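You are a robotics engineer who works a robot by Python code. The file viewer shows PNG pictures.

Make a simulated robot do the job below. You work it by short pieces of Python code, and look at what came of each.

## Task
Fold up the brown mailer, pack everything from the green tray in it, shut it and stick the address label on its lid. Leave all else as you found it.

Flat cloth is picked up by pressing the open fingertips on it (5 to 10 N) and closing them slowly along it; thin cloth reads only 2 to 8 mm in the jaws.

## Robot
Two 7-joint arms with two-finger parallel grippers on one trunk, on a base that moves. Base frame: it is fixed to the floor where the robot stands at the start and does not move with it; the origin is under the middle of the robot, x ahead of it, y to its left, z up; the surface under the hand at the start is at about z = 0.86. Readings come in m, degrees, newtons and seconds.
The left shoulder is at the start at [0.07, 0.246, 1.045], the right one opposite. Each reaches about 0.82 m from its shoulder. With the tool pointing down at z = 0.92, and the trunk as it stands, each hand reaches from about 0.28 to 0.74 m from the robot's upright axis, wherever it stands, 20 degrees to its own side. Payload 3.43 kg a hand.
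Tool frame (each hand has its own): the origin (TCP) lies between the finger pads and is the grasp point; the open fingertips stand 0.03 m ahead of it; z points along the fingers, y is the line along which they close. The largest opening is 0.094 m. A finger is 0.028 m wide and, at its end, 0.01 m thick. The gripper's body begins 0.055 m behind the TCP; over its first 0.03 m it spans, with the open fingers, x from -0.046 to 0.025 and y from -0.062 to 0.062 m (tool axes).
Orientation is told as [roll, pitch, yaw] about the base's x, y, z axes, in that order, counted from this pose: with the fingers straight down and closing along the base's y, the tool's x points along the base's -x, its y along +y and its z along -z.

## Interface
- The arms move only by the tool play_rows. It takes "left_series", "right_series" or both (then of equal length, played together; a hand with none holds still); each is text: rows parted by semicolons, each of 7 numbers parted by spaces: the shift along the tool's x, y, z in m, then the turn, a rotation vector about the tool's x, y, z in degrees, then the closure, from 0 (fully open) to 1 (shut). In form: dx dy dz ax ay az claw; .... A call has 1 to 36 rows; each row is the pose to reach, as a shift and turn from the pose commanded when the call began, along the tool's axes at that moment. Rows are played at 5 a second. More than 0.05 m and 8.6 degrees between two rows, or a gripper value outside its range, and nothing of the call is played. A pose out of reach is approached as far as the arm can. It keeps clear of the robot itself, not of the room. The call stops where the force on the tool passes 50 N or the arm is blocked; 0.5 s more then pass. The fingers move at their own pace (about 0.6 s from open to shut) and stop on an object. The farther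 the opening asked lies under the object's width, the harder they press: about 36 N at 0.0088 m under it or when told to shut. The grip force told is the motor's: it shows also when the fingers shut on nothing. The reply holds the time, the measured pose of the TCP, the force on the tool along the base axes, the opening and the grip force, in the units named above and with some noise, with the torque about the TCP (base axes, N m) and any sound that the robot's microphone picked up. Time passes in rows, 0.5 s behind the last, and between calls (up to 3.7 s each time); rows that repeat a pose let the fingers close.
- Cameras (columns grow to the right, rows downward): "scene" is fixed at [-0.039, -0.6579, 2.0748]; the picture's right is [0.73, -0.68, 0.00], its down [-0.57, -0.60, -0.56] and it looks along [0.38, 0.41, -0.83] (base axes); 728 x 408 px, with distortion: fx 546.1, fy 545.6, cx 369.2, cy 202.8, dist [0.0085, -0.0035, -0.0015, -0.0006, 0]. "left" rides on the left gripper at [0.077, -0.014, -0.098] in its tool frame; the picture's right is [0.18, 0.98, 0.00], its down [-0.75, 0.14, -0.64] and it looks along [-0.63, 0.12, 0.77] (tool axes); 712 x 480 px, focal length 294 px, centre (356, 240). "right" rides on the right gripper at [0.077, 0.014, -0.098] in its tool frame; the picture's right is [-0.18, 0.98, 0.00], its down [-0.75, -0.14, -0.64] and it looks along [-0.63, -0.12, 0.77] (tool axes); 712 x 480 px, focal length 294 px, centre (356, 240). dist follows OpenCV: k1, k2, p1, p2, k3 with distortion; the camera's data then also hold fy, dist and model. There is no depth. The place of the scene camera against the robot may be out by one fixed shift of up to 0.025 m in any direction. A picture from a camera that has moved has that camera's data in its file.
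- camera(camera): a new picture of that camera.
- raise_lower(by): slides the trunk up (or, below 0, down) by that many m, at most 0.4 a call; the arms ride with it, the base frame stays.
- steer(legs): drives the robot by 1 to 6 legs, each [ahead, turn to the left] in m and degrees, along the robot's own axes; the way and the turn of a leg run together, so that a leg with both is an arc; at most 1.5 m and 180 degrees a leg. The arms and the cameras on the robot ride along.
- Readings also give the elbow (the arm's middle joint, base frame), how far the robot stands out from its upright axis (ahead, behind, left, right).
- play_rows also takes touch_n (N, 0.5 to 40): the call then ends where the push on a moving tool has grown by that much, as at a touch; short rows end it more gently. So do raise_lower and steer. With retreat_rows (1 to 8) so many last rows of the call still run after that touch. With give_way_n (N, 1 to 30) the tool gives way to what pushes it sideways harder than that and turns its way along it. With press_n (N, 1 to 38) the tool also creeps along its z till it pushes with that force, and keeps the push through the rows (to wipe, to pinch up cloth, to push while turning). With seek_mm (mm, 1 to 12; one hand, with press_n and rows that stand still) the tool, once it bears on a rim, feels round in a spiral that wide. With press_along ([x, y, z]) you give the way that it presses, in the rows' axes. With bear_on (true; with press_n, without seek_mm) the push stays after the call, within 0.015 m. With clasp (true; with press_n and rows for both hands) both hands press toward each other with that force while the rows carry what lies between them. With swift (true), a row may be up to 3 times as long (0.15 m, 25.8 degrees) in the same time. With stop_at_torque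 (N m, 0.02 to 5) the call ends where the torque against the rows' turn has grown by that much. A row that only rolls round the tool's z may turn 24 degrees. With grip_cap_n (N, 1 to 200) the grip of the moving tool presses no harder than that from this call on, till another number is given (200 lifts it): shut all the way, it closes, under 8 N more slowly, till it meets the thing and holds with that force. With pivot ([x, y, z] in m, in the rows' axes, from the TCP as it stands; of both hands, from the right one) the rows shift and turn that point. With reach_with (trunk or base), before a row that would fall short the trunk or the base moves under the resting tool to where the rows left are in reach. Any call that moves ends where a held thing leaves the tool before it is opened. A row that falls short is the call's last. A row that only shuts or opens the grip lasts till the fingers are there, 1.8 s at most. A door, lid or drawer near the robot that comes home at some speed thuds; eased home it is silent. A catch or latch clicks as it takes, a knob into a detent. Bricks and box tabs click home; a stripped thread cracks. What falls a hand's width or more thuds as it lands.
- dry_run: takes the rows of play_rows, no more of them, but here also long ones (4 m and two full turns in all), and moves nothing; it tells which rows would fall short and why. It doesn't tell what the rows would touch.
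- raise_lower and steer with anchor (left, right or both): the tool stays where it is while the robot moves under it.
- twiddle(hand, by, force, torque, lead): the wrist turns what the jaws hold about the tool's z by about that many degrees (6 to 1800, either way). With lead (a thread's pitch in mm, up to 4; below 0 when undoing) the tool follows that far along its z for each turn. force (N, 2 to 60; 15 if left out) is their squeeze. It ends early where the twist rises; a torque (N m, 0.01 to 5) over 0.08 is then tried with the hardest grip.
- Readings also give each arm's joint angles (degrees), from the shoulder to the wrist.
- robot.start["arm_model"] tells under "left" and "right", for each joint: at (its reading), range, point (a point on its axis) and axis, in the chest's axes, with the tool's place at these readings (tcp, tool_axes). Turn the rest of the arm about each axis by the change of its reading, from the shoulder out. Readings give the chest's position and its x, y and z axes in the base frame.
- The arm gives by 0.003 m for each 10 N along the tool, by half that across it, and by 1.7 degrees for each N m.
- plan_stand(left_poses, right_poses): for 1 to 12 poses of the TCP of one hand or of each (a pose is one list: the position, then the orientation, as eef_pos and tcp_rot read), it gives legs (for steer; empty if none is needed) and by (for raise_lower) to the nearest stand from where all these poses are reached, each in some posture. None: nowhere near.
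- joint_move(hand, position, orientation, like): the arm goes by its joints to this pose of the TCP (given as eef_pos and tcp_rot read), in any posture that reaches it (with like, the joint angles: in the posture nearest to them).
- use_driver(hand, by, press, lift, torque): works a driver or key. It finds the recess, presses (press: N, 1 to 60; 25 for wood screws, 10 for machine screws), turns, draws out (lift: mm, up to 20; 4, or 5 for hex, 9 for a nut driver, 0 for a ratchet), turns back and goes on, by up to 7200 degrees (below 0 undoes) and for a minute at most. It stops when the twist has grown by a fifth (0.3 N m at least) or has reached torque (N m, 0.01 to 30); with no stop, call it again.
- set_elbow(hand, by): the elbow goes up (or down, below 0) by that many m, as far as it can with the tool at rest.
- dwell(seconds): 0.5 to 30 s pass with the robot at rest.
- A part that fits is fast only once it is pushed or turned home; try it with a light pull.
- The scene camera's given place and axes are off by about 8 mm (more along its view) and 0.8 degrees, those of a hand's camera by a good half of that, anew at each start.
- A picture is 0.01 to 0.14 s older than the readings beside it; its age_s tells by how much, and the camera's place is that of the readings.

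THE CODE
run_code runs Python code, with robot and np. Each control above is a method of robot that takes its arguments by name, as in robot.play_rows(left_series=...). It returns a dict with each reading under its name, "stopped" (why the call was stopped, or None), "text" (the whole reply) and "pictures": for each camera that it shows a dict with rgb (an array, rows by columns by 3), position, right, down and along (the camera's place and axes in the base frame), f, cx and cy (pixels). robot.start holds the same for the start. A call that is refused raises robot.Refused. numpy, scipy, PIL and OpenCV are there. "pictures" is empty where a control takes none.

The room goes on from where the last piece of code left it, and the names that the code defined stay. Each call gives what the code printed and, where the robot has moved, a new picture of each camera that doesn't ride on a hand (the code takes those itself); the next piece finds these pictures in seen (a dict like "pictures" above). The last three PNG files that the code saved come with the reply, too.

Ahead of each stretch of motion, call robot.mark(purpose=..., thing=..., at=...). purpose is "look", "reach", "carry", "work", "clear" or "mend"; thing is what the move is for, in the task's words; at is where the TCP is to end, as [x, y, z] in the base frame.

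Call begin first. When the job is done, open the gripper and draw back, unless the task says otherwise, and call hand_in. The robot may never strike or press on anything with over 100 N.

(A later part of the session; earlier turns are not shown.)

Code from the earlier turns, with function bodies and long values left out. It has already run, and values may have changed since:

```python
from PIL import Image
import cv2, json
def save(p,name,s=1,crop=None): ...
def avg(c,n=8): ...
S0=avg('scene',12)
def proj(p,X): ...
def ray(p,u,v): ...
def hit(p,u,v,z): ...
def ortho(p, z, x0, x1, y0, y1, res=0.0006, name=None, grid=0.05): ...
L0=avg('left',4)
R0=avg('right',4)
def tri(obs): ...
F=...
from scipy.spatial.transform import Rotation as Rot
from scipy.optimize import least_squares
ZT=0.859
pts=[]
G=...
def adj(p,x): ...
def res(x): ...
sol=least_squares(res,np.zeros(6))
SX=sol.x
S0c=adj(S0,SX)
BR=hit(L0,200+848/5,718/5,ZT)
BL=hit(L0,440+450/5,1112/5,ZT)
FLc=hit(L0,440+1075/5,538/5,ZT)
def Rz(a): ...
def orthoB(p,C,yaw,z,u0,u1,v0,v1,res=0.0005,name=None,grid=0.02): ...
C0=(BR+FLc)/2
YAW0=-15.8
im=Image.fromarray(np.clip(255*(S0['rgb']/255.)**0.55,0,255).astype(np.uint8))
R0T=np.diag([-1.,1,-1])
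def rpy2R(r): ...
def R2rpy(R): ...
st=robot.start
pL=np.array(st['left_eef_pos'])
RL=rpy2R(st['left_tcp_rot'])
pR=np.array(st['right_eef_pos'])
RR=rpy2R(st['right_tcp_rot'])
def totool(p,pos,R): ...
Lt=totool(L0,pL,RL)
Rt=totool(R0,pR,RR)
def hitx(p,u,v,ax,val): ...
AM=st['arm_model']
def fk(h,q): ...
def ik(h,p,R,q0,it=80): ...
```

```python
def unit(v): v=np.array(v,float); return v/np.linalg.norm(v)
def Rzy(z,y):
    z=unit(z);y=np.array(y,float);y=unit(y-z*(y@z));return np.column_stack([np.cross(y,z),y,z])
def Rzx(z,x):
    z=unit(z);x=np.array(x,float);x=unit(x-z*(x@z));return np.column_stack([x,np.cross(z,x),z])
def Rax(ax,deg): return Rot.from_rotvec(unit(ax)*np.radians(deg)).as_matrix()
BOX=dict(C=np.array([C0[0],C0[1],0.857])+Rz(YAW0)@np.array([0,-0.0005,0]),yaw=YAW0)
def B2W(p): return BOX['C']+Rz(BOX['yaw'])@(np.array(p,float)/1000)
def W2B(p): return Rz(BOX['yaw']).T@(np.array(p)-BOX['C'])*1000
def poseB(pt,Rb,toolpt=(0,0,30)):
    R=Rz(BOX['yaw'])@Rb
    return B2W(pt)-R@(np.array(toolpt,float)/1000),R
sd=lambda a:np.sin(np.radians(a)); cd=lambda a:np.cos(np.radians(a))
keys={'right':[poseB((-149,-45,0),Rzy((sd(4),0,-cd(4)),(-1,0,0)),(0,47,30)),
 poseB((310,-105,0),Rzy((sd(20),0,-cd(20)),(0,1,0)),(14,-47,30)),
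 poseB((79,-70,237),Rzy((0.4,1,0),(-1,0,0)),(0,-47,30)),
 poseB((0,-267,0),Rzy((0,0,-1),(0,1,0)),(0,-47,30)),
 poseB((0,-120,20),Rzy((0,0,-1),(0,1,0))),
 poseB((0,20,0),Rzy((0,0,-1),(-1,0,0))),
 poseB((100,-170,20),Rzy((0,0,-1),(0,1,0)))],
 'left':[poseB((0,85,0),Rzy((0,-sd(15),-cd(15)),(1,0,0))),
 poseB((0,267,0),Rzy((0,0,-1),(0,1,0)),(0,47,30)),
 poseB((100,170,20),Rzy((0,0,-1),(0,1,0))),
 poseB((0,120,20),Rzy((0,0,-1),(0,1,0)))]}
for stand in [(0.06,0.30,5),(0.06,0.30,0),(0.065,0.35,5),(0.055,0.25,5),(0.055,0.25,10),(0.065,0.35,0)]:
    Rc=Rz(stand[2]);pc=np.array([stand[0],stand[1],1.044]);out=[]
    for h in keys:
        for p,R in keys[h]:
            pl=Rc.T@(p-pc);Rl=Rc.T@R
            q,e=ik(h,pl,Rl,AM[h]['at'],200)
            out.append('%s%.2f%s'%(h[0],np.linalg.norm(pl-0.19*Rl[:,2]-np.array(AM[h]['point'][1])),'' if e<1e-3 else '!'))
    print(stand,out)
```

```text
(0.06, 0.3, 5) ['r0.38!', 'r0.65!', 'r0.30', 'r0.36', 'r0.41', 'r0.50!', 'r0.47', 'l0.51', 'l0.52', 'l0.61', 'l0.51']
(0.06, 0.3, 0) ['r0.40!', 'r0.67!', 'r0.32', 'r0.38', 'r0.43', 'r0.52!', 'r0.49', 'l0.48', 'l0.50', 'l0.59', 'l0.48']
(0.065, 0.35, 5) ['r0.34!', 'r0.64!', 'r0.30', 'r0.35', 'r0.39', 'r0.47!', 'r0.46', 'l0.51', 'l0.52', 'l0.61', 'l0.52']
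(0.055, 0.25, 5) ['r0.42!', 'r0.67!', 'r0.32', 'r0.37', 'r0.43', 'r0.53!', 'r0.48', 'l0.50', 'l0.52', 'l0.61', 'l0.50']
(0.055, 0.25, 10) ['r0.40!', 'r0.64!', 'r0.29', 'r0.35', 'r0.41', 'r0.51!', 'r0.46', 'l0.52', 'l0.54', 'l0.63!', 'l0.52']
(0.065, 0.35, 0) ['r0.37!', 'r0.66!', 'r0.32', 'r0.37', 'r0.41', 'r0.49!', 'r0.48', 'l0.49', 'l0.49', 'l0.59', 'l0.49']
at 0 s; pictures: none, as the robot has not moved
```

```python
def ik_all(h,pl,Rl,n=40,seed=0):
    rng=np.random.default_rng(seed);rg=np.array(AM[h]['range']);out=[]
    for i in range(n):
        q0=np.r_[rng.uniform(100,165),rng.uniform(10,60),rng.uniform(0,60),rng.uniform(60,110),rng.uniform(-150,150,3)]
        q,e=ik(h,pl,Rl,q0,100)
        if e<5e-4: out.append(q)
    return out
def branch(h,pl,Rl,q4):
    out={}
    for j5 in (-100,0,100):
      for j6 in (-100,100):
        for j7 in (-120,0,120):
            q,e=ik(h,pl,Rl,np.r_[q4,j5,j6,j7],60)
            if e<5e-4:
                c=np.linalg.norm(q[:4]-q4)
                k=int(np.sign(q[5]))
                if k not in out or c<out[k][0]: out[k]=(c,q)
    return {k:np.round(v[1]) for k,v in out.items()}
pc=np.array([0.06,0.32,1.044])
for h in keys:
    for i,(p,R) in enumerate(keys[h]):
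        pl=p-pc
        if i>0: pl=pl+np.array([-0.067,0.019,0])
        print(h,i,branch(h,pl,R,np.array([150,35,35,90.])))
```

```text
right 0 {-1: array([146.,   7.,  47., 115., -27., -59.,  10.]), 1: array([143.,   9.,  50., 115., 115.,  62., 161.])}
right 1 {-1: array([108.,   2.,  46.,  40., -39., -76.,  68.]), 1: array([ 109.,    1.,   42.,   40.,  104.,   75., -155.])}
right 2 {-1: array([166.,  55.,  24., 143., 141., -27., 171.]), 1: array([161.,  60.,  30., 143., -44.,  23., -33.])}
right 3 {-1: array([154.,  41.,  29., 131., -40., -69.,  91.]), 1: array([ 156.,   38.,   27.,  132.,  106.,   66., -128.])}
right 4 {-1: array([149.,  20.,  39., 119., -25., -64.,  90.]), 1: array([ 145.,   25.,   43.,  119.,  112.,   69., -122.])}
right 5 {-1: array([136.,  -2.,  48.,  95., -19., -67.,   6.]), 1: array([134.,  -0.,  50.,  95., 121.,  69., 150.])}
right 6 {-1: array([141.,  30.,  37., 106., -30., -75.,  82.]), 1: array([ 142.,   29.,   35.,  106.,  111.,   74., -141.])}
left 0 {-1: array([132.,  16.,  36.,  89.,  -8., -65., -57.]), 1: array([126.,  23.,  45.,  89., 122.,  70.,  93.])}
left 1 {-1: array([139.,  37.,  33., 105., -34., -75.,  45.]), 1: array([149.,  16.,  14., 105., 137.,  59., 171.])}
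left 2 {-1: array([134.,   9.,  26.,  79.,  -7., -74.,  32.]), 1: array([133.,  10.,  28.,  79., 129.,  75., 171.])}
left 3 {-1: array([136.,  29.,  45., 107., -32., -78.,  60.]), 1: array([ 134.,   31.,   48.,  107.,  100.,   80., -163.])}
at 0 s; pictures: none, as the robot has not moved
```

```python
from scipy.spatial.transform import Slerp
LAST={}
def show(r,hands=('left','right')):
    LAST.update({k:v for k,v in r.items() if k!='pictures'})
    print('t',r.get('time'),'stopped:',r.get('stopped'))
    known=('time','left_','right_','trunk','robot x','stands','chest')
    for line in r['text'].split('\n'):
        if not line.startswith(known): print('  >>',line)
    for h in hands:
        p=np.array(r[h+'_eef_pos']);R=rpy2R(r[h+'_tcp_rot'])
        f=np.array(r[h+'_ft_force'])
        print(' ',h,p,np.array(r[h+'_tcp_rot']),'tipB',np.round(W2B(p+0.03*R[:,2]),1),'F_B',np.round(Rz(BOX['yaw']).T@f,1),'T',r[h+'_wrist_torque'],'gap',r[h+'_finger_gap'],r[h+'_grasp_force'],'q',np.round(r[h+'_joint angles']).astype(int).tolist())
robot.mark(purpose='reach',thing='brown mailer',at=[0.625,0.475,1.07])
r=robot.steer(legs=[[0,79.7],[0.325,0],[0,-79.4]])
print(r['text'])
LAST.update(r)
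c=robot.camera(camera='left');print(c.keys())
L1=avg('left',4);R1=avg('right',4)
save(L1,'l.png',2);save(R1,'r.png',2)
```

```text
time: 9.1
left_eef_pos: [0.6341, 0.4673, 1.0711]
left_tcp_rot: [-0.1, 0.0, -1.3]
left_ft_force: [-0.1, -0.3, -0.6]
left_wrist_torque: [-0.02, 0.01, -0.01]
left_finger_gap: 0.0939
left_grasp_force: 0.0
left_joint angles: [149.6, 0.0, 15.8, 68.9, 22.0, -98.2, 44.9]
left_elbow: [0.3093, 0.5552, 1.2822]
right_eef_pos: [0.4814, 0.0709, 1.0455]
right_tcp_rot: [0.0, 0.1, -1.3]
right_ft_force: [-0.6, -0.6, 0.2]
right_wrist_torque: [0.0, -0.01, -0.01]
right_finger_gap: 0.0939
right_grasp_force: 0.0
right_joint angles: [156.0, 52.1, 45.6, 111.7, 91.9, 110.0, -171.1]
right_elbow: [0.2182, -0.143, 1.215]
trunk travel left (down, up): [-0.625, 0.215]
robot x, y, heading: [0.0622, 0.3227, -1.2]
stands out: [0.626, 0.272, 0.309, 0.541]
chest position: [0.0634, 0.3236, 1.0444]
chest axes: [[0.9997, -0.0235, -0.0001], [0.0235, 0.9997, -0.0002], [0.0001, 0.0002, 1.0]]
dict_keys(['stopped', 'text', 'taken', 'pictures'])
at 9 s; pictures: scene, l.png, r.png
```

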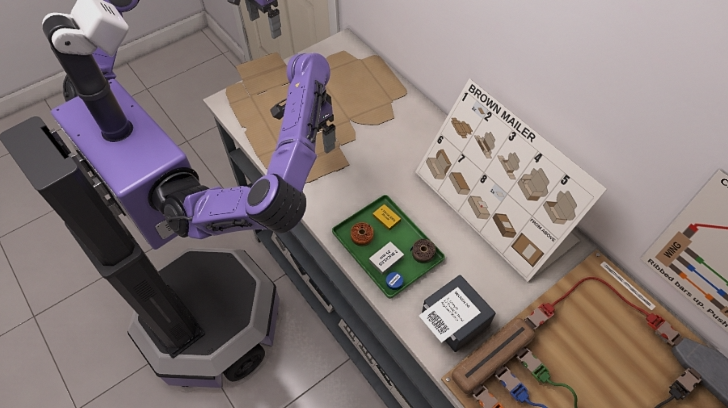

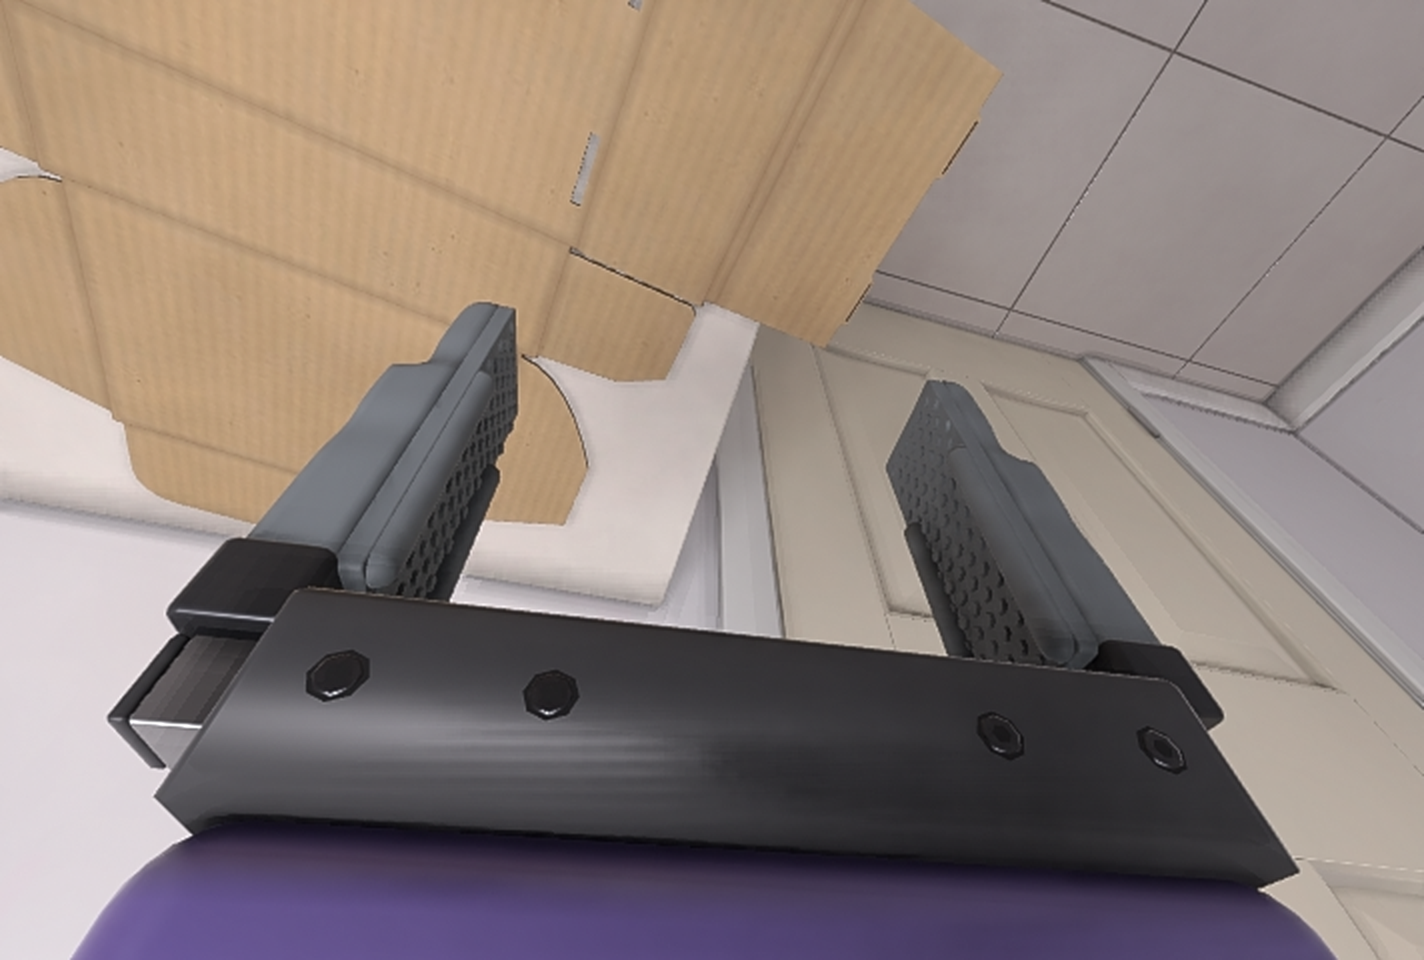

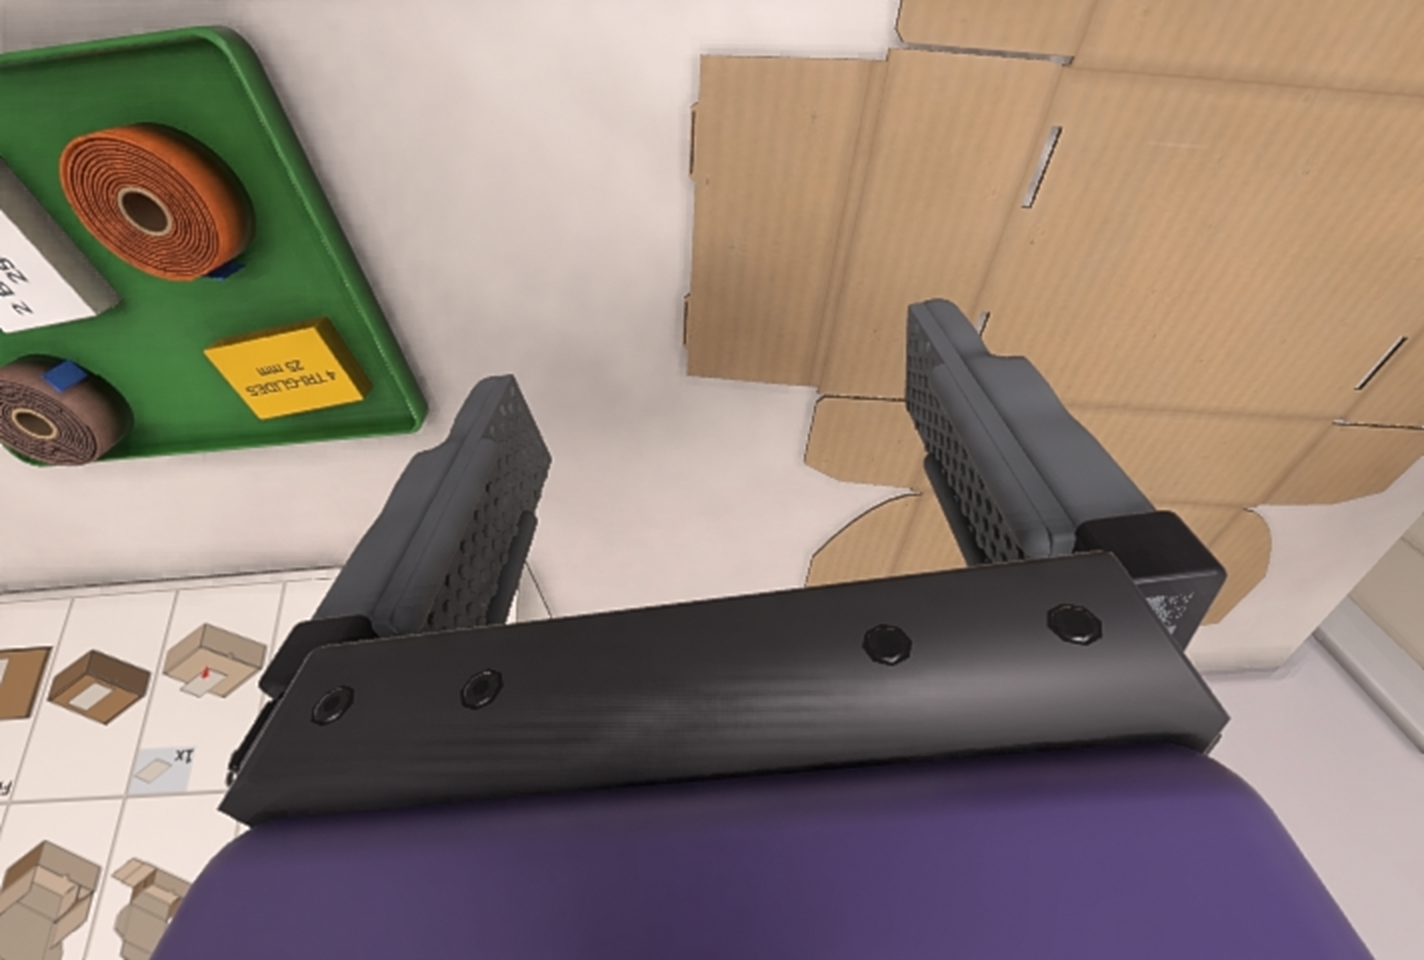

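```python
def camnom(h):
    s=-1 if h=='left' else 1
    p=(Lt if h=='left' else Rt)
    return dict(position=np.array([0.077,0.014*s,-0.098]),right=p['right'],down=p['down'],along=p['along'],f=293.9,cx=356.,cy=240.)
CN={h:camnom(h) for h in ('left','right')}
def camR(p): return np.column_stack([p['right'],p['down'],p['along']])
def toolpose_from_cam(p,h):
    U,_,Vt=np.linalg.svd(camR(p)@camR(CN[h]).T);R=U@Vt
    return p['position']-R@CN[h]['position'],R
def corr(p,h,x,dx=None):
    t,R=toolpose_from_cam(p,h);c=adj(CN[h],x);q=dict(p)
    q['position']=t+R@c['position']
    for k in ['right','down','along']:q[k]=R@c[k]
    return adj(q,dx) if dx is not None else q
a5=lambda x,y:(200+x/5,y/5); b5=lambda x,y:(440+x/5,y/5); r6=lambda x,y:(560+x/6,40+y/6); h2=lambda x,y:(x/2,y/2)
FE=dict(inner=(72,267),earc=(131,192),earch=(143,165),wcur=(215,171),wtip=(274,171),wroot=(150,111),slit=(80,119),slot=(41,114),inot=(75,193),tuck=(302,105))
OBS=[('L0','inner',1,-1,a5(151,327)),('R0','inner',1,-1,r6(455,872)),('R1','inner',1,-1,h2(688,375)),('L0','inner',1,1,b5(838,1272)),('L1','inner',1,1,h2(825,346)),
('R1','inner',-1,-1,h2(701,55)),('L1','inner',-1,1,h2(1003,74)),
('L0','earc',1,-1,a5(447,772)),('R0','earc',1,-1,r6(600,1140)),('R1','earc',1,-1,h2(806,462)),('L1','earc',1,1,h2(665,378)),
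('L0','earch',1,-1,a5(538,875)),('R0','earch',1,-1,r6(662,1200)),('L1','earch',1,1,h2(618,381)),
('L0','wcur',1,-1,a5(422,1090)),('R0','wcur',1,-1,r6(412,1426)),('R1','wcur',1,-1,h2(813,557)),('L1','wcur',1,1,h2(588,466)),
('L0','wtip',1,-1,a5(357,1242)),('L0','wtip',1,1,b5(130,1562)),('L1','wtip',1,1,h2(565,524)),
('L0','wroot',1,-1,a5(738,987)),('R0','wroot',1,-1,r6(868,1243)),('L1','wroot',1,-1,h2(62,180)),('R1','wroot',1,-1,h2(920,494)),('L1','wroot',1,1,h2(522,355)),
('L0','slit',1,-1,a5(848,718)),('L0','slit',1,1,b5(445,1112)),('L1','slit',1,1,h2(570,250)),('R1','slit',1,1,h2(1334,422)),('L0','slit',-1,1,b5(1072,535)),('R1','slit',-1,-1,h2(1072,61)),
('L0','slot',1,-1,a5(958,557)),('L0','slot',1,1,b5(560,992)),('L1','slot',1,1,h2(585,169)),('R1','slot',1,1,h2(1381,363)),('L0','slot',-1,1,b5(883,692)),('R1','slot',-1,-1,h2(1042,167)),
('L0','inot',1,-1,a5(524,537)),('R0','inot',1,-1,r6(802,918)),('R1','inot',1,-1,h2(818,386)),('L0','inot',1,1,b5(652,1195)),('L1','inot',1,1,h2(706,303)),('R1','inot',-1,-1,h2(887,60)),('L0','inot',-1,1,b5(1265,716)),
('L0','tuck',1,-1,a5(540,1380)),('R0','tuck',1,-1,r6(414,1658)),('L1','tuck',1,-1,h2(125,424)),('L0','tuck',1,1,a5(1105,1560))]
VIEWS=dict(L0=(L0,'left'),R0=(R0,'right'),L1=(L1,'left'),R1=(R1,'right'))
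FING=[('left',(1,-1),(100+1103/7,130+173/7)),('left',(-1,-1),(100+1112/7,130+540/7)),('left',(1,1),b5(122,952)),('left',(-1,1),b5(16,1168)),
('right',(1,1),(430+168/7,130+160/7)),('right',(-1,1),(430+160/7,130+515/7)),('right',(1,-1),h2(514,375)),('right',(-1,-1),h2(551,458))]
def calib(OBS,VIEWS,ztop=None):
    fk_=list(FE);vk=list(VIEWS)
    def res(x):
        X={'left':x[:6],'right':x[6:12]};C=x[12:15];yaw=x[15];w,zt,g=x[16:19]
        fe=x[19:19+2*len(fk_)].reshape(-1,2);dv=x[19+2*len(fk_):].reshape(-1,6)
        cams={k:corr(VIEWS[k][0],VIEWS[k][1],X[VIEWS[k][1]],dv[i]) for i,k in enumerate(vk)}
        out=[]
        for v,f,su,sv,px in OBS:
            u_,v_=fe[fk_.index(f)]
            out.append((proj(cams[v],C+Rz(yaw)@np.array([su*u_,sv*v_,0])/1000)-px)/0.5)
        for h,(sx,sy),px in FING:
            out.append((proj(adj(CN[h],X[h]),np.array([sx*w,sy*g,zt]))-px)/0.6)
        out+= [x[:3]/0.004,x[3:6]/0.008,x[6:9]/0.004,x[9:12]/0.008,[(w-0.014)/0.0005,(zt-0.03)/0.0005,(g-0.047)/0.0004],(dv[:,:3]/0.0009).ravel(),(dv[:,3:]/0.001).ravel(),(fe-np.array(list(FE.values()))).ravel()/10]
        if ztop: out.append([(C[2]-ztop)/0.0005])
        return np.concatenate(out)
    x0=np.r_[np.zeros(12),0.564,0.316,0.859,-15.8,0.014,0.03,0.047,np.array(list(FE.values()),float).ravel(),np.zeros(6*len(vk))]
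    s=least_squares(res,x0,loss='soft_l1',x_scale='jac');x=s.x
    print('rms',np.sqrt(np.mean(res(x)[:2*len(OBS)]**2))*0.5,'fing',np.round(res(x)[2*len(OBS):2*len(OBS)+16]*0.6,1))
    print('L',x[:6],'R',x[6:12]);print('C',x[12:16],x[16:19]);print(dict(zip(fk_,np.round(x[19:19+2*len(fk_)].reshape(-1,2),1).tolist())))
    return x
xc=calib(OBS,VIEWS)
HX={'left':xc[:6],'right':xc[6:12]}
```

```text
rms 0.43575976821696366 fing [-0.   0.3  0.1 -0.4  0.1 -0.2 -0.2  0.5  0.1  0.  -0.2 -1.2 -0.4 -0.1  0.8  0.9]
L [-0.0033 -0.0026  0.0083 -0.007  -0.0055 -0.0024] R [-0.0004 -0.0008  0.0014 -0.0042 -0.0061  0.0015]
C [  0.5654   0.3114   0.8598 -15.7833] [0.0135 0.0299 0.0473]
{'inner': [70.6, 261.4], 'earc': [127.0, 187.3], 'earch': [141.0, 162.1], 'wcur': [210.9, 166.9], 'wtip': [267.6, 167.5], 'wroot': [148.3, 108.1], 'slit': [78.3, 116.1], 'slot': [40.5, 112.1], 'inot': [74.3, 189.3], 'tuck': [298.4, 102.6]}
at 9 s; pictures: none, as the robot has not moved
```

```python
def cam(h,n=3):
    ps=[robot.camera(camera=h)['pictures'][h] for i in range(n)]
    p=dict(ps[-1]); p['rgb']=np.mean([q['rgb'].astype(float) for q in ps],0).round().astype(np.uint8)
    for k in ['position','right','down','along']: p[k]=np.mean([q[k] for q in ps],0)
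    return adj(p,SX) if h=='scene' else corr(p,h,HX[h])
ZT=0.8598
BOX=dict(C=np.array([0.5654,0.3114,0.8598]),yaw=-15.78)   # z = top face of the board
L0c=corr(L0,'left',HX['left']);R0c=corr(R0,'right',HX['right']);L1c=corr(L1,'left',HX['left']);R1c=corr(R1,'right',HX['right'])
pts=[(hit(L0c,*proj(L0,X),ZT),s) for X,s in pts[:17]]
sol=least_squares(res,np.zeros(6)); SX=sol.x; print(SX,np.round(res(SX)*0.7,1))
S0c=adj(S0,SX)
ps=[robot.camera(camera='left')['pictures']['left']['position'] for i in range(4)];print(np.array(ps))
orthoB(L0c,BOX['C'],BOX['yaw'],ZT,-0.16,0.38,-0.28,0.28,0.0004,'a.png')
orthoB(S0c,BOX['C'],BOX['yaw'],ZT,-0.22,0.38,-0.28,0.28,0.0004,'b.png')
orthoB(R1c,BOX['C'],BOX['yaw'],ZT,-0.16,0.2,-0.28,0.05,0.00025,'c.png',0.01)
```

```text
[-0.0072 -0.0134 -0.0074 -0.0037  0.0004 -0.0097] [ 0.1  0.   0.1  0.2  0.4  0.1 -1.   0.4  0.6 -0.1 -0.6 -0.3  0.4  0.3 -0.1 -0.5 -0.2  0.2  0.2 -0.2 -0.1  0.   0.3 -0.2  0.1  0.3  0.4 -0.1  0.1
  0.3 -0.9 -0.5  0.4 -0.1 -0.3 -0.6 -0.3 -0.2  0.  -0.6]
[[0.5565 0.4552 1.1703]
 [0.5565 0.4552 1.1703]
 [0.5565 0.4552 1.1703]
 [0.5565 0.4552 1.1703]]
at 9 s; pictures: a.png, b.png, c.png
```

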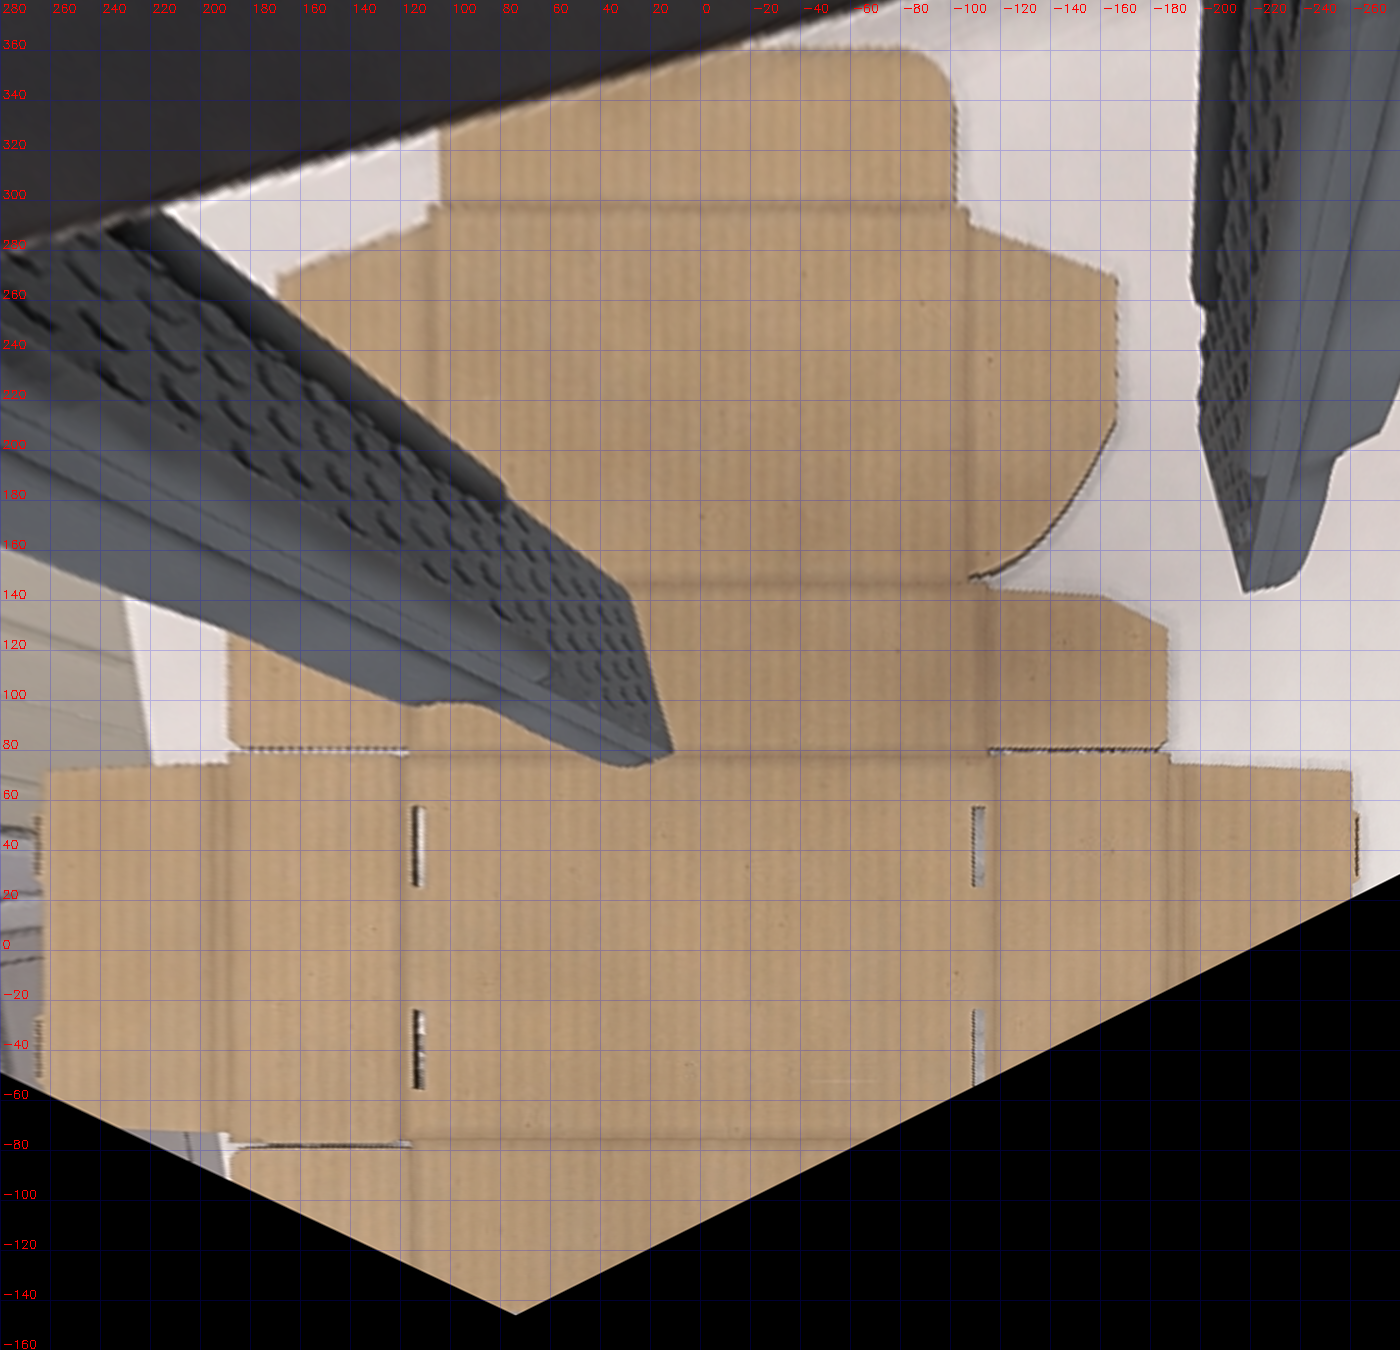

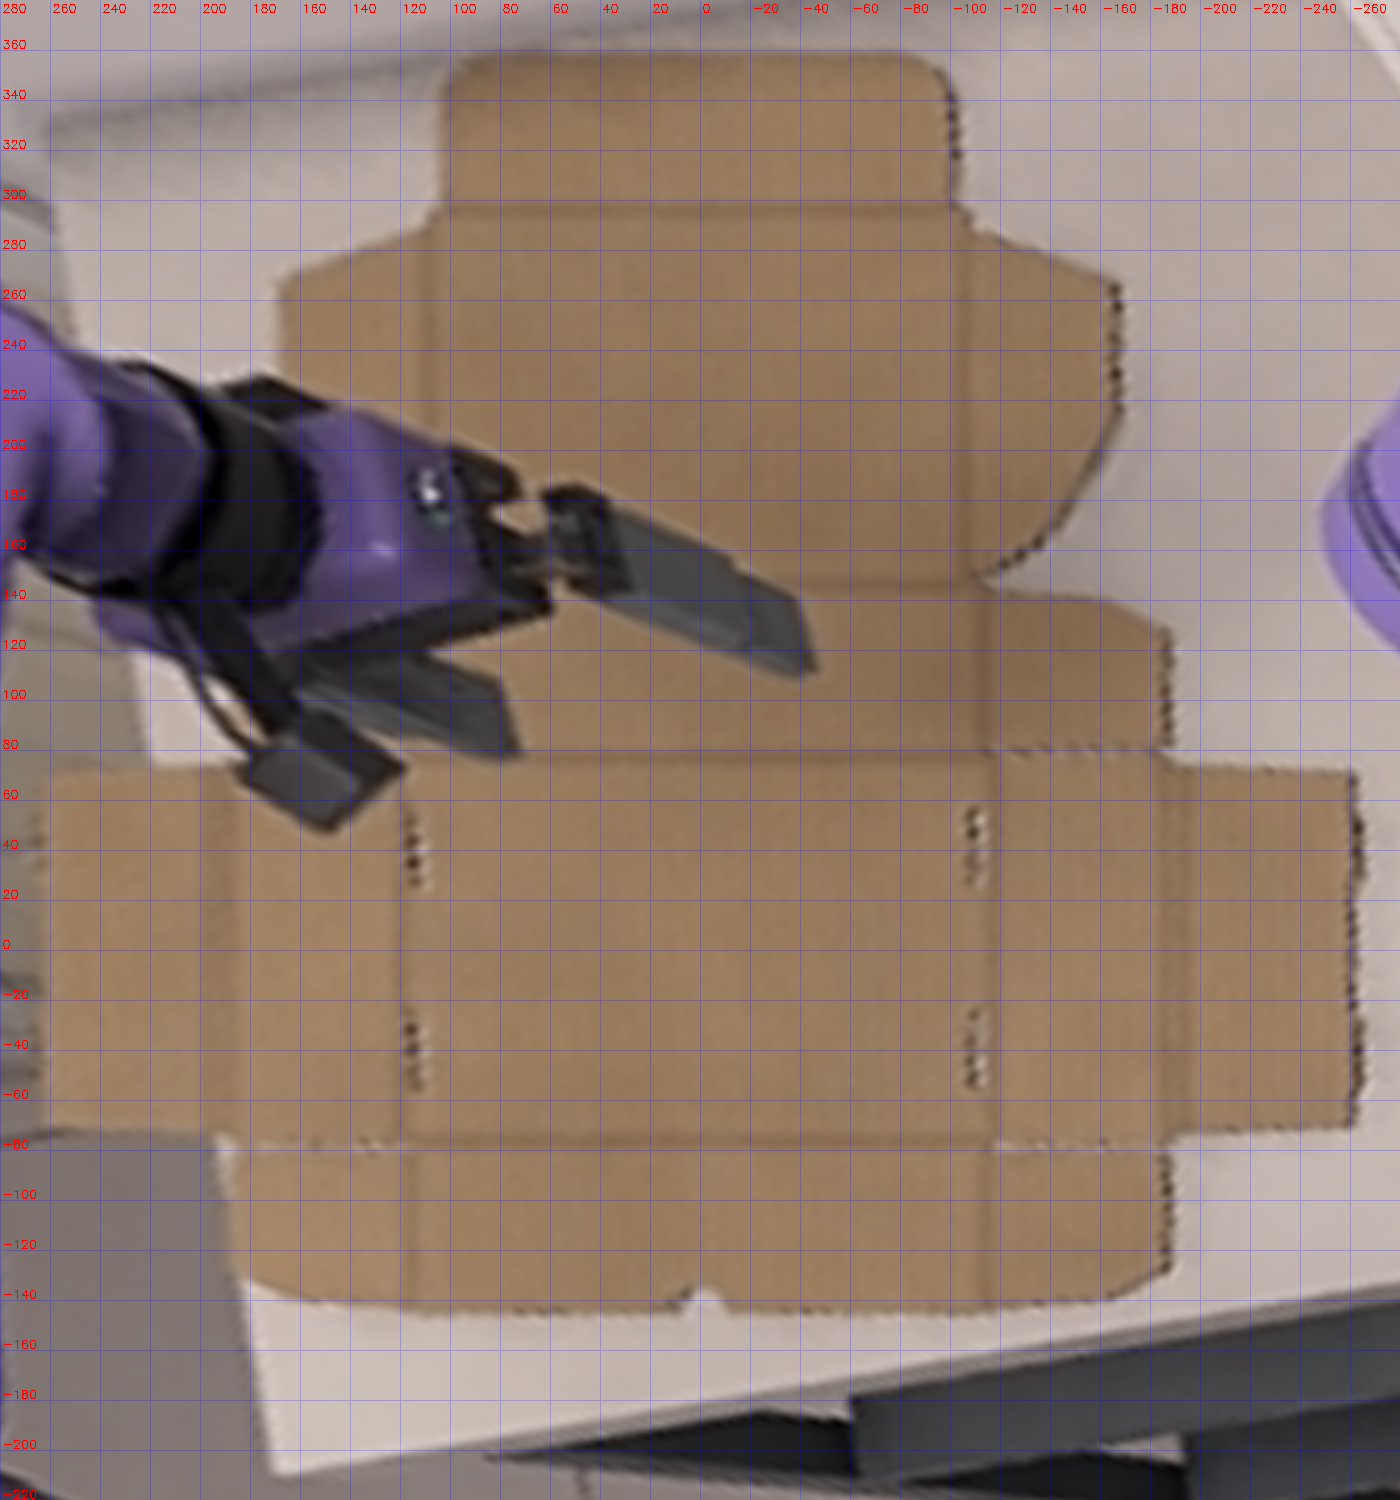

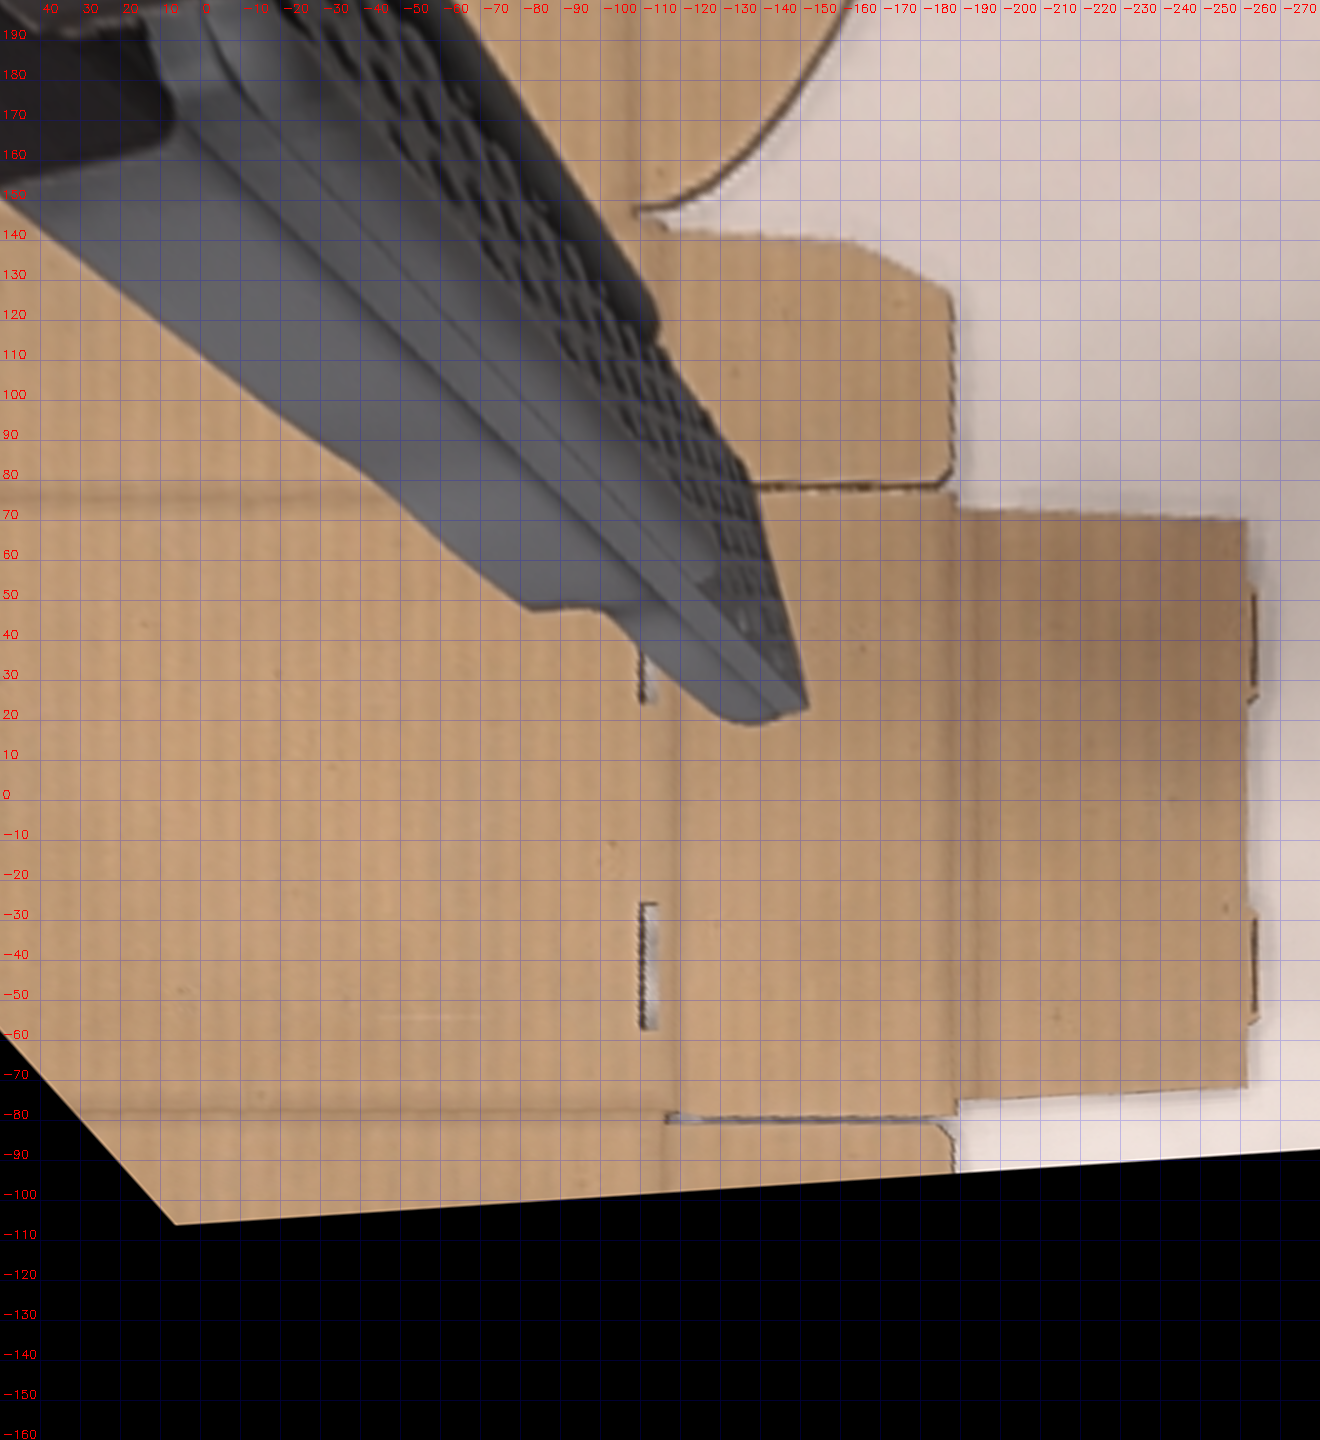

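```python
print('rel cam pose t0',camR(L0).T@(R0['position']-L0['position']),'t1',camR(L1).T@(R1['position']-L1['position']))
print(toolpose_from_cam(L1,'left')[0],LAST['left_eef_pos'],toolpose_from_cam(R1,'right')[0],LAST['right_eef_pos'])
UB,VB=76.7,118.8
def hinge(p,ax,deg):
    R=Rax(ax,deg);T=np.eye(4);T[:3,:3]=R;p=np.array(p,float);T[:3,3]=p-R@p;return T
ANG=dict(F=0,K=0,L=0,T=0,FEl=0,FEr=0,KEl=0,KEr=0,Wl=0,Wr=0,Sl=0,Sr=0,Dl=0,Dr=0)
ZH=-0.8
def frames(A):
    T={'B':np.eye(4)}
    T['F']=hinge((-UB,0,ZH),(0,1,0),A['F']);T['K']=hinge((UB,0,ZH),(0,-1,0),A['K'])
    T['L']=T['K']@hinge((146.5,0,ZH),(0,-1,0),A['L']);T['T']=T['L']@hinge((297,0,ZH),(0,-1,0),A['T'])
    for n,s in (('l',1),('r',-1)):
        T['FE'+n]=T['F']@hinge((0,116*s,ZH),(s,0,0),A['FE'+n]);T['KE'+n]=T['K']@hinge((0,116*s,ZH),(s,0,0),A['KE'+n])
        T['W'+n]=T['L']@hinge((0,107.5*s,ZH),(s,0,0),A['W'+n])
        T['S'+n]=hinge((0,VB*s,ZH),(s,0,0),A['S'+n]);T['M'+n]=T['S'+n]@hinge((0,187.8*s,ZH),(s,0,0),A['D'+n]/2)
        T['I'+n]=T['M'+n]@hinge((0,194.3*s,ZH),(s,0,0),A['D'+n]/2)
    return T
POLY={'B':[(-UB,-VB),(UB,-VB),(UB,VB),(-UB,VB)],'F':[(-UB,-116),(-UB,116),(-145.3,116),(-145.3,9),(-136,0),(-145.3,-9),(-145.3,-116)],
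'K':[(UB,-116),(146.5,-116),(146.5,116),(UB,116)],'L':[(146.5,-107.5),(297,-107.5),(297,107.5),(146.5,107.5)],
'T':[(297,-103),(340,-103),(354,-97),(359.5,-83),(359.5,83),(354,97),(340,103),(297,103)]}
for n,s in (('l',1),('r',-1)):
    ear=[(80,116),(80,184),(84,188),(127,188),(140,162),(143,116)]
    POLY['KE'+n]=[(u,v*s) for u,v in ear];POLY['FE'+n]=[(-u,v*s) for u,v in ear]
    POLY['W'+n]=[(u,v*s) for u,v in [(148,107.5),(150,119),(158,131),(172,144),(190,156),(211,167.3),(267.6,167.3),(289,107.5)]]
    POLY['S'+n]=[(u,v*s) for u,v in [(-77.5,VB),(77.5,VB),(77.5,187.8),(-77.5,187.8)]]
    POLY['M'+n]=[(u,v*s) for u,v in [(-74,187.8),(74,187.8),(74,194.3),(-74,194.3)]]
    POLY['I'+n]=[(u,v*s) for u,v in [(-74,194.3),(74,194.3),(70.6,261.4),(55,261.4),(53,264.2),(28,264.2),(26,261.4),(-26,261.4),(-28,264.2),(-53,264.2),(-55,261.4),(-70.6,261.4)]]
from matplotlib.path import Path as MPath
```

```text
rel cam pose t0 [-0.3399 -0.178  -0.1139] t1 [-0.339  -0.1786 -0.1128]
[0.6338 0.4673 1.0723] [0.6341, 0.4673, 1.0711] [0.4811 0.0711 1.0442] [0.4814, 0.0709, 1.0455]
Traceback (most recent call last):
  File "code13", line 29, in <module>
    from matplotlib.path import Path as MPath
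ModuleNotFoundError: No module named 'matplotlib'
at 9 s; pictures: none, as the robot has not moved
```

```python
def samp(poly,step=4.):
    P_=np.array(poly,float);out=[]
    for a,b in zip(P_,np.roll(P_,-1,0)):
        n=max(1,int(np.linalg.norm(b-a)/2));out+=[a+(b-a)*i/n for i in range(n)]
    lo,hi=P_.min(0),P_.max(0);c=P_.astype(np.float32)
    out+=[np.array([u,v]) for u in np.arange(lo[0],hi[0],step) for v in np.arange(lo[1],hi[1],step) if cv2.pointPolygonTest(c,(float(u),float(v)),False)>0]
    o=np.array(out);return np.c_[o,np.full(len(o),ZH),np.ones(len(o))]
SAMP={k:samp(v) for k,v in POLY.items()}
def handparts(h,gap):
    g=gap/2;cy=-14 if h=='left' else 14
    return {'f+':((-14,g,0),(14,g+10,30)),'f-':((-14,-g-10,0),(14,-g,30)),'F+':((-15,g-2,-55),(15,g+15,0)),'F-':((-15,-g-15,-55),(15,-g+2,0)),
     'body':((-46,-62,-88),(25,62,-55)),'body2':((-46,-52,-125),(32,52,-88)),'wrist':((-42,-42,-240),(42,42,-125)),'cam':((55,cy-24,-135),(108,cy+24,-82))}
def sdbox(P_,lo,hi):
    lo=np.array(lo,float);hi=np.array(hi,float);d=np.abs(P_-(lo+hi)/2)-(hi-lo)/2
    return np.linalg.norm(np.maximum(d,0),axis=1)+np.minimum(d.max(1),0)
def clear(h,pose,gap,A,lim=10):
    p,R=pose;pb=W2B(p);Rb=Rz(BOX['yaw']).T@R;T=frames(A);out=[];hp=handparts(h,gap)
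    for k in POLY:
        Q=((SAMP[k]@T[k].T)[:,:3]-pb)@Rb
        for n,(lo,hi) in hp.items():
            d=sdbox(Q,lo,hi).min()
            if d<lim: out.append((round(float(d),1),n,k))
    for n,(lo,hi) in hp.items():
        z=min((pb+Rb@np.array([x,y,z_]))[2] for x in (lo[0],hi[0]) for y in (lo[1],hi[1]) for z_ in (lo[2],hi[2]))+1.6
        if z<lim: out.append((round(float(z),1),n,'table'))
    return sorted(out)
def handdist(pl,gl,pr,gr):
    best=(1e9,)
    for n,(lo,hi) in handparts('left',gl).items():
        G_=np.array(np.meshgrid(*[np.linspace(a,b,6) for a,b in zip(lo,hi)])).reshape(3,-1).T
        Q=((G_@pl[1].T+pl[0]*1000)-pr[0]*1000)@pr[1]
        for m,(l2,h2_) in handparts('right',gr).items():
            best=min(best,(round(float(sdbox(Q,l2,h2_).min()),1),n,m))
    return best
def overlay(p,A,name,s=2,crop=None,only=None):
    im=cv2.resize(p['rgb'],None,fx=s,fy=s,interpolation=cv2.INTER_CUBIC);T=frames(A)
    for k,poly in POLY.items():
        if only is not None and k not in only: continue
        P_=np.array(poly,float);Q=[]
        for a,b in zip(P_,np.roll(P_,-1,0)):
            n=max(1,int(np.linalg.norm(b-a)/4));Q+=[a+(b-a)*i/n for i in range(n)]
        Q=np.c_[np.array(Q),np.zeros(len(Q)),np.ones(len(Q))]@T[k].T
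        uv=proj(p,BOX['C']+Q[:,:3]@Rz(BOX['yaw']).T/1000)*s
        for u,v in uv:
            if 0<=u<im.shape[1] and 0<=v<im.shape[0]: cv2.circle(im,(int(u),int(v)),1,(0,0,255),-1)
    if crop: im=im[crop[1]*s:crop[3]*s,crop[0]*s:crop[2]*s]
    Image.fromarray(im).save(name)
# ---- motion
CMD={};CLAW={'left':0.,'right':0.}
def meas(h,r=None):
    r=r or LAST
    p=np.array(r[h+'_eef_pos']);R=rpy2R(r[h+'_tcp_rot'])
    t,R2=toolpose_from_cam(robot.camera(camera=h)['pictures'][h],h)
    return (p+t)/2,Rot.from_matrix([R,R2]).mean().as_matrix()
for h in CLAW: CMD[h]=meas(h)
def g2c(gap): return float(np.clip(1-gap/94.,0,1))
def dense(start,wps,n=None,v=0.04,w=7.5,ease=True,smooth=0):
    # wps: (pos,R,claw[,speed factor]); gives rows along them
    K=[start]+list(wps);ds=[]
    for a,b in zip(K[:-1],K[1:]):
        f=b[3] if len(b)>3 else 1
        ds.append(max(np.linalg.norm(b[0]-a[0])/v,np.degrees(Rot.from_matrix(b[1]@a[1].T).magnitude())/w,abs(b[2]-a[2])/0.3,1e-3)/f)
    S=np.r_[0,np.cumsum(ds)];L=S[-1];e=1.0 if ease else 0
    if n is None: n=max(1,int(np.ceil(L+2*e*min(1,L/2))))
    t=np.arange(1,n+1,dtype=float)
    ta=min(2*e,n/2)
    if ta>0:
        vv=L/(n-ta);s=np.where(t<ta,vv*t*t/(2*ta),np.where(t>n-ta,L-vv*(n-t)**2/(2*ta),vv*(t-ta/2)))
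    else: s=L*t/n
    s=np.clip(s,0,L);sl=Slerp(S,Rot.from_matrix([k[1] for k in K]))
    PP=np.array([k[0] for k in K])
    return [(np.array([np.interp(x,S,PP[:,i]) for i in range(3)]),sl(x).as_matrix(),float(np.interp(x,S,[k[2] for k in K]))) for x in s]
def rowtext(h,rows):
    p0,R0_=CMD[h]
    return '; '.join(' '.join('%.5f'%x for x in np.r_[R0_.T@(r[0]-p0),np.degrees(Rot.from_matrix(R0_.T@r[1]).as_rotvec()),r[2]]) for r in rows)
def cur(h): return (CMD[h][0],CMD[h][1],CLAW[h])
def play(left=None,right=None,dry=False,sync=0.3,**kw):
    S={h:list(r) for h,r in (('left',left),('right',right)) if r is not None}
    n=max(len(r) for r in S.values())
    for h in S: S[h]+= [S[h][-1]]*(n-len(S[h]))
    args={h+'_series':rowtext(h,S[h]) for h in S}
    if dry:
        print('dry',n,'rows:',robot.dry_run(**args)['text']);return
    r=robot.play_rows(**args,**kw);show(r)
    for h in S:
        m=meas(h,r);CLAW[h]=S[h][-1][2]
        if r['stopped'] or 'press_n' in kw or 'give_way_n' in kw: CMD[h]=m
        else:
            p,R=S[h][-1][:2];e=m[0]-p;er=Rot.from_matrix(m[1]@R.T).as_rotvec()
            print('  err',h,np.round(Rz(BOX['yaw']).T@e*1000,1),np.round(np.degrees(er),2))
            k=sync if np.linalg.norm(r[h+'_ft_force'])<2 else 0
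            CMD[h]=(p+k*e,Rot.from_rotvec(k*er).as_matrix()@R)
    return r
def go(h,wps,**kw):
    dk={k:kw.pop(k) for k in ('n','v','w','ease') if k in kw}
    return play(**{h:dense(cur(h),wps,**dk)},**kw)
def WP(pt,Rb,gap,toolpt=(0,0,30),f=1):
    p,R=poseB(pt,Rb,toolpt);return (p,R,g2c(gap),f)
def dn(au=0,av=0): return unit((np.tan(np.radians(au)),np.tan(np.radians(av)),-1))
# candidate holds
for hold,gl in [(poseB((5,85,0),Rzy(dn(0,-15),(1,0,0))),70),(poseB((5,80,0),Rzy(dn(0,-25),(1,0,0))),70)]:
  print(R2rpy(hold[1]))
  for tip,Fa in [((-146,-45,-1),0),((-85,-45,45),85),((-40,-45,45),128)]:
    pr=poseB(tip,Rzy(dn(4,0),(-1,0,0)),(0,47,30))
    print(handdist(hold,gl,pr,94),clear('left',hold,gl,{**ANG,'F':Fa}),clear('right',pr,94,{**ANG,'F':Fa}))
```

```text
[   0.    -15.   -105.78]
(61.6, 'body', 'body') [(-2.0, 'f+', 'B'), (-2.0, 'f+', 'table'), (-2.0, 'f-', 'B'), (-2.0, 'f-', 'table')] [(-0.1, 'f+', 'table'), (0.7, 'f+', 'F'), (6.4, 'f-', 'B'), (7.2, 'f-', 'table')]
(69.3, 'body', 'body') [(-2.0, 'f+', 'B'), (-2.0, 'f+', 'table'), (-2.0, 'f-', 'B'), (-2.0, 'f-', 'table')] [(3.9, 'f+', 'F'), (7.9, 'F+', 'F')]
(68.5, 'body', 'body') [(-8.1, 'F-', 'F'), (-2.0, 'f+', 'B'), (-2.0, 'f+', 'table'), (-2.0, 'f-', 'B'), (-2.0, 'f-', 'table'), (1.6, 'F-', 'FEl'), (8.4, 'f-', 'F')] [(0.7, 'f+', 'F')]
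[   0.    -25.   -105.78]
(73.2, 'body', 'body') [(-4.3, 'f+', 'table'), (-4.3, 'f-', 'table'), (-3.2, 'f+', 'B'), (-3.2, 'f-', 'B')] [(-0.1, 'f+', 'table'), (0.7, 'f+', 'F'), (6.4, 'f-', 'B'), (7.2, 'f-', 'table')]
(81.4, 'body', 'body') [(-4.3, 'f+', 'table'), (-4.3, 'f-', 'table'), (-3.2, 'f+', 'B'), (-3.2, 'f-', 'B')] [(3.9, 'f+', 'F'), (7.9, 'F+', 'F')]
(80.1, 'body', 'body') [(-8.1, 'F-', 'F'), (-4.3, 'f+', 'table'), (-4.3, 'f-', 'table'), (-4.1, 'F-', 'FEl'), (-3.2, 'f+', 'B'), (-3.2, 'f-', 'B'), (8.1, 'f-', 'F')] [(0.7, 'f+', 'F')]
at 9 s; pictures: none, as the robot has not moved
```

```python
def chestframe():
    a=np.radians(LAST['robot x, y, heading'][2]);return np.array(LAST['chest position']),Rz(np.degrees(a))
def tochest(pose):
    pc,Rc=chestframe();return Rc.T@(pose[0]-pc),Rc.T@pose[1]
RFW=Rzy(dn(3,0),(-1,0,0));PADP=(0,47,30);PADM=(0,-47,30)
pose=poseB((-152,-32,100),RFW,PADP)
b=branch('right',*tochest(pose),np.array([150,35,35,100.]));print(b)
robot.mark(purpose='reach',thing='brown mailer, front wall',at=poseB((-146,-32,-1),RFW,PADP)[0].tolist())
r=robot.joint_move(hand='right',position=pose[0].tolist(),orientation=R2rpy(pose[1]).tolist(),like=b[-1].tolist())
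show(r)
m=meas('right');CMD['right']=((m[0]+pose[0])/2,pose[1]);print(m[0]-pose[0])
RH=Rzy(dn(0,-20),(1,0,0))
lw=[WP((32,55,70),RH,55),WP((32,50,12),RH,55)]
rw=[WP((-152,-32,10),RFW,94,PADP)]
lr=dense(cur('left'),lw);rr=dense(cur('right'),rw,n=len(lr))
print(min(handdist(a[:2],60,b_[:2],94) for a,b_ in zip(lr,rr)))
for tip,Fa in [((-85,-32,45),85),((-40,-32,45),128)]:
    hold=poseB((32,50,4),RH);print(handdist(hold,55,poseB(tip,RFW,PADP),94),clear('left',hold,55,{**ANG,'F':Fa}))
play(lr,rr,dry=True)
R2=cam('right');overlay(R2,ANG,'r.png')
```

```text
{-1: array([153.,  10.,  53., 108., -11., -77.,   9.]), 1: array([154.,  10.,  53., 108., 126.,  77., 145.])}
t 13.3 stopped: None
  left [0.6339 0.4675 1.0712] [-0.1  0.  -1.3] tipB [ 23.5 168.8 181.4] F_B [0.  0.6 0.4] T [-0.01, 0.03, 0.0] gap 0.0939 0.0 q [150, 0, 16, 69, 22, -98, 45]
  right [0.4545 0.31   0.9923] [-3.  -0.2 74.4] tipB [-104.8  -31.4  102.5] F_B [ 0.1 -0.3 -1.1] T [0.02, 0.02, 0.02] gap 0.0939 0.1 q [155, 9, 51, 108, -10, -76, 6]
[ 0.0001  0.0009 -0.0006]
(28.3, 'body', 'body')
(32.0, 'body', 'body') [(0.7, 'f+', 'B'), (0.7, 'f-', 'B'), (0.8, 'f+', 'table'), (0.8, 'f-', 'table'), (7.2, 'f+', 'K')]
(31.2, 'body', 'body') [(0.7, 'f+', 'B'), (0.7, 'f-', 'B'), (0.8, 'f+', 'table'), (0.8, 'f-', 'table'), (7.2, 'f+', 'K')]
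dry 18 rows: every row is in reach
at 13 s; pictures: scene, r.png
```

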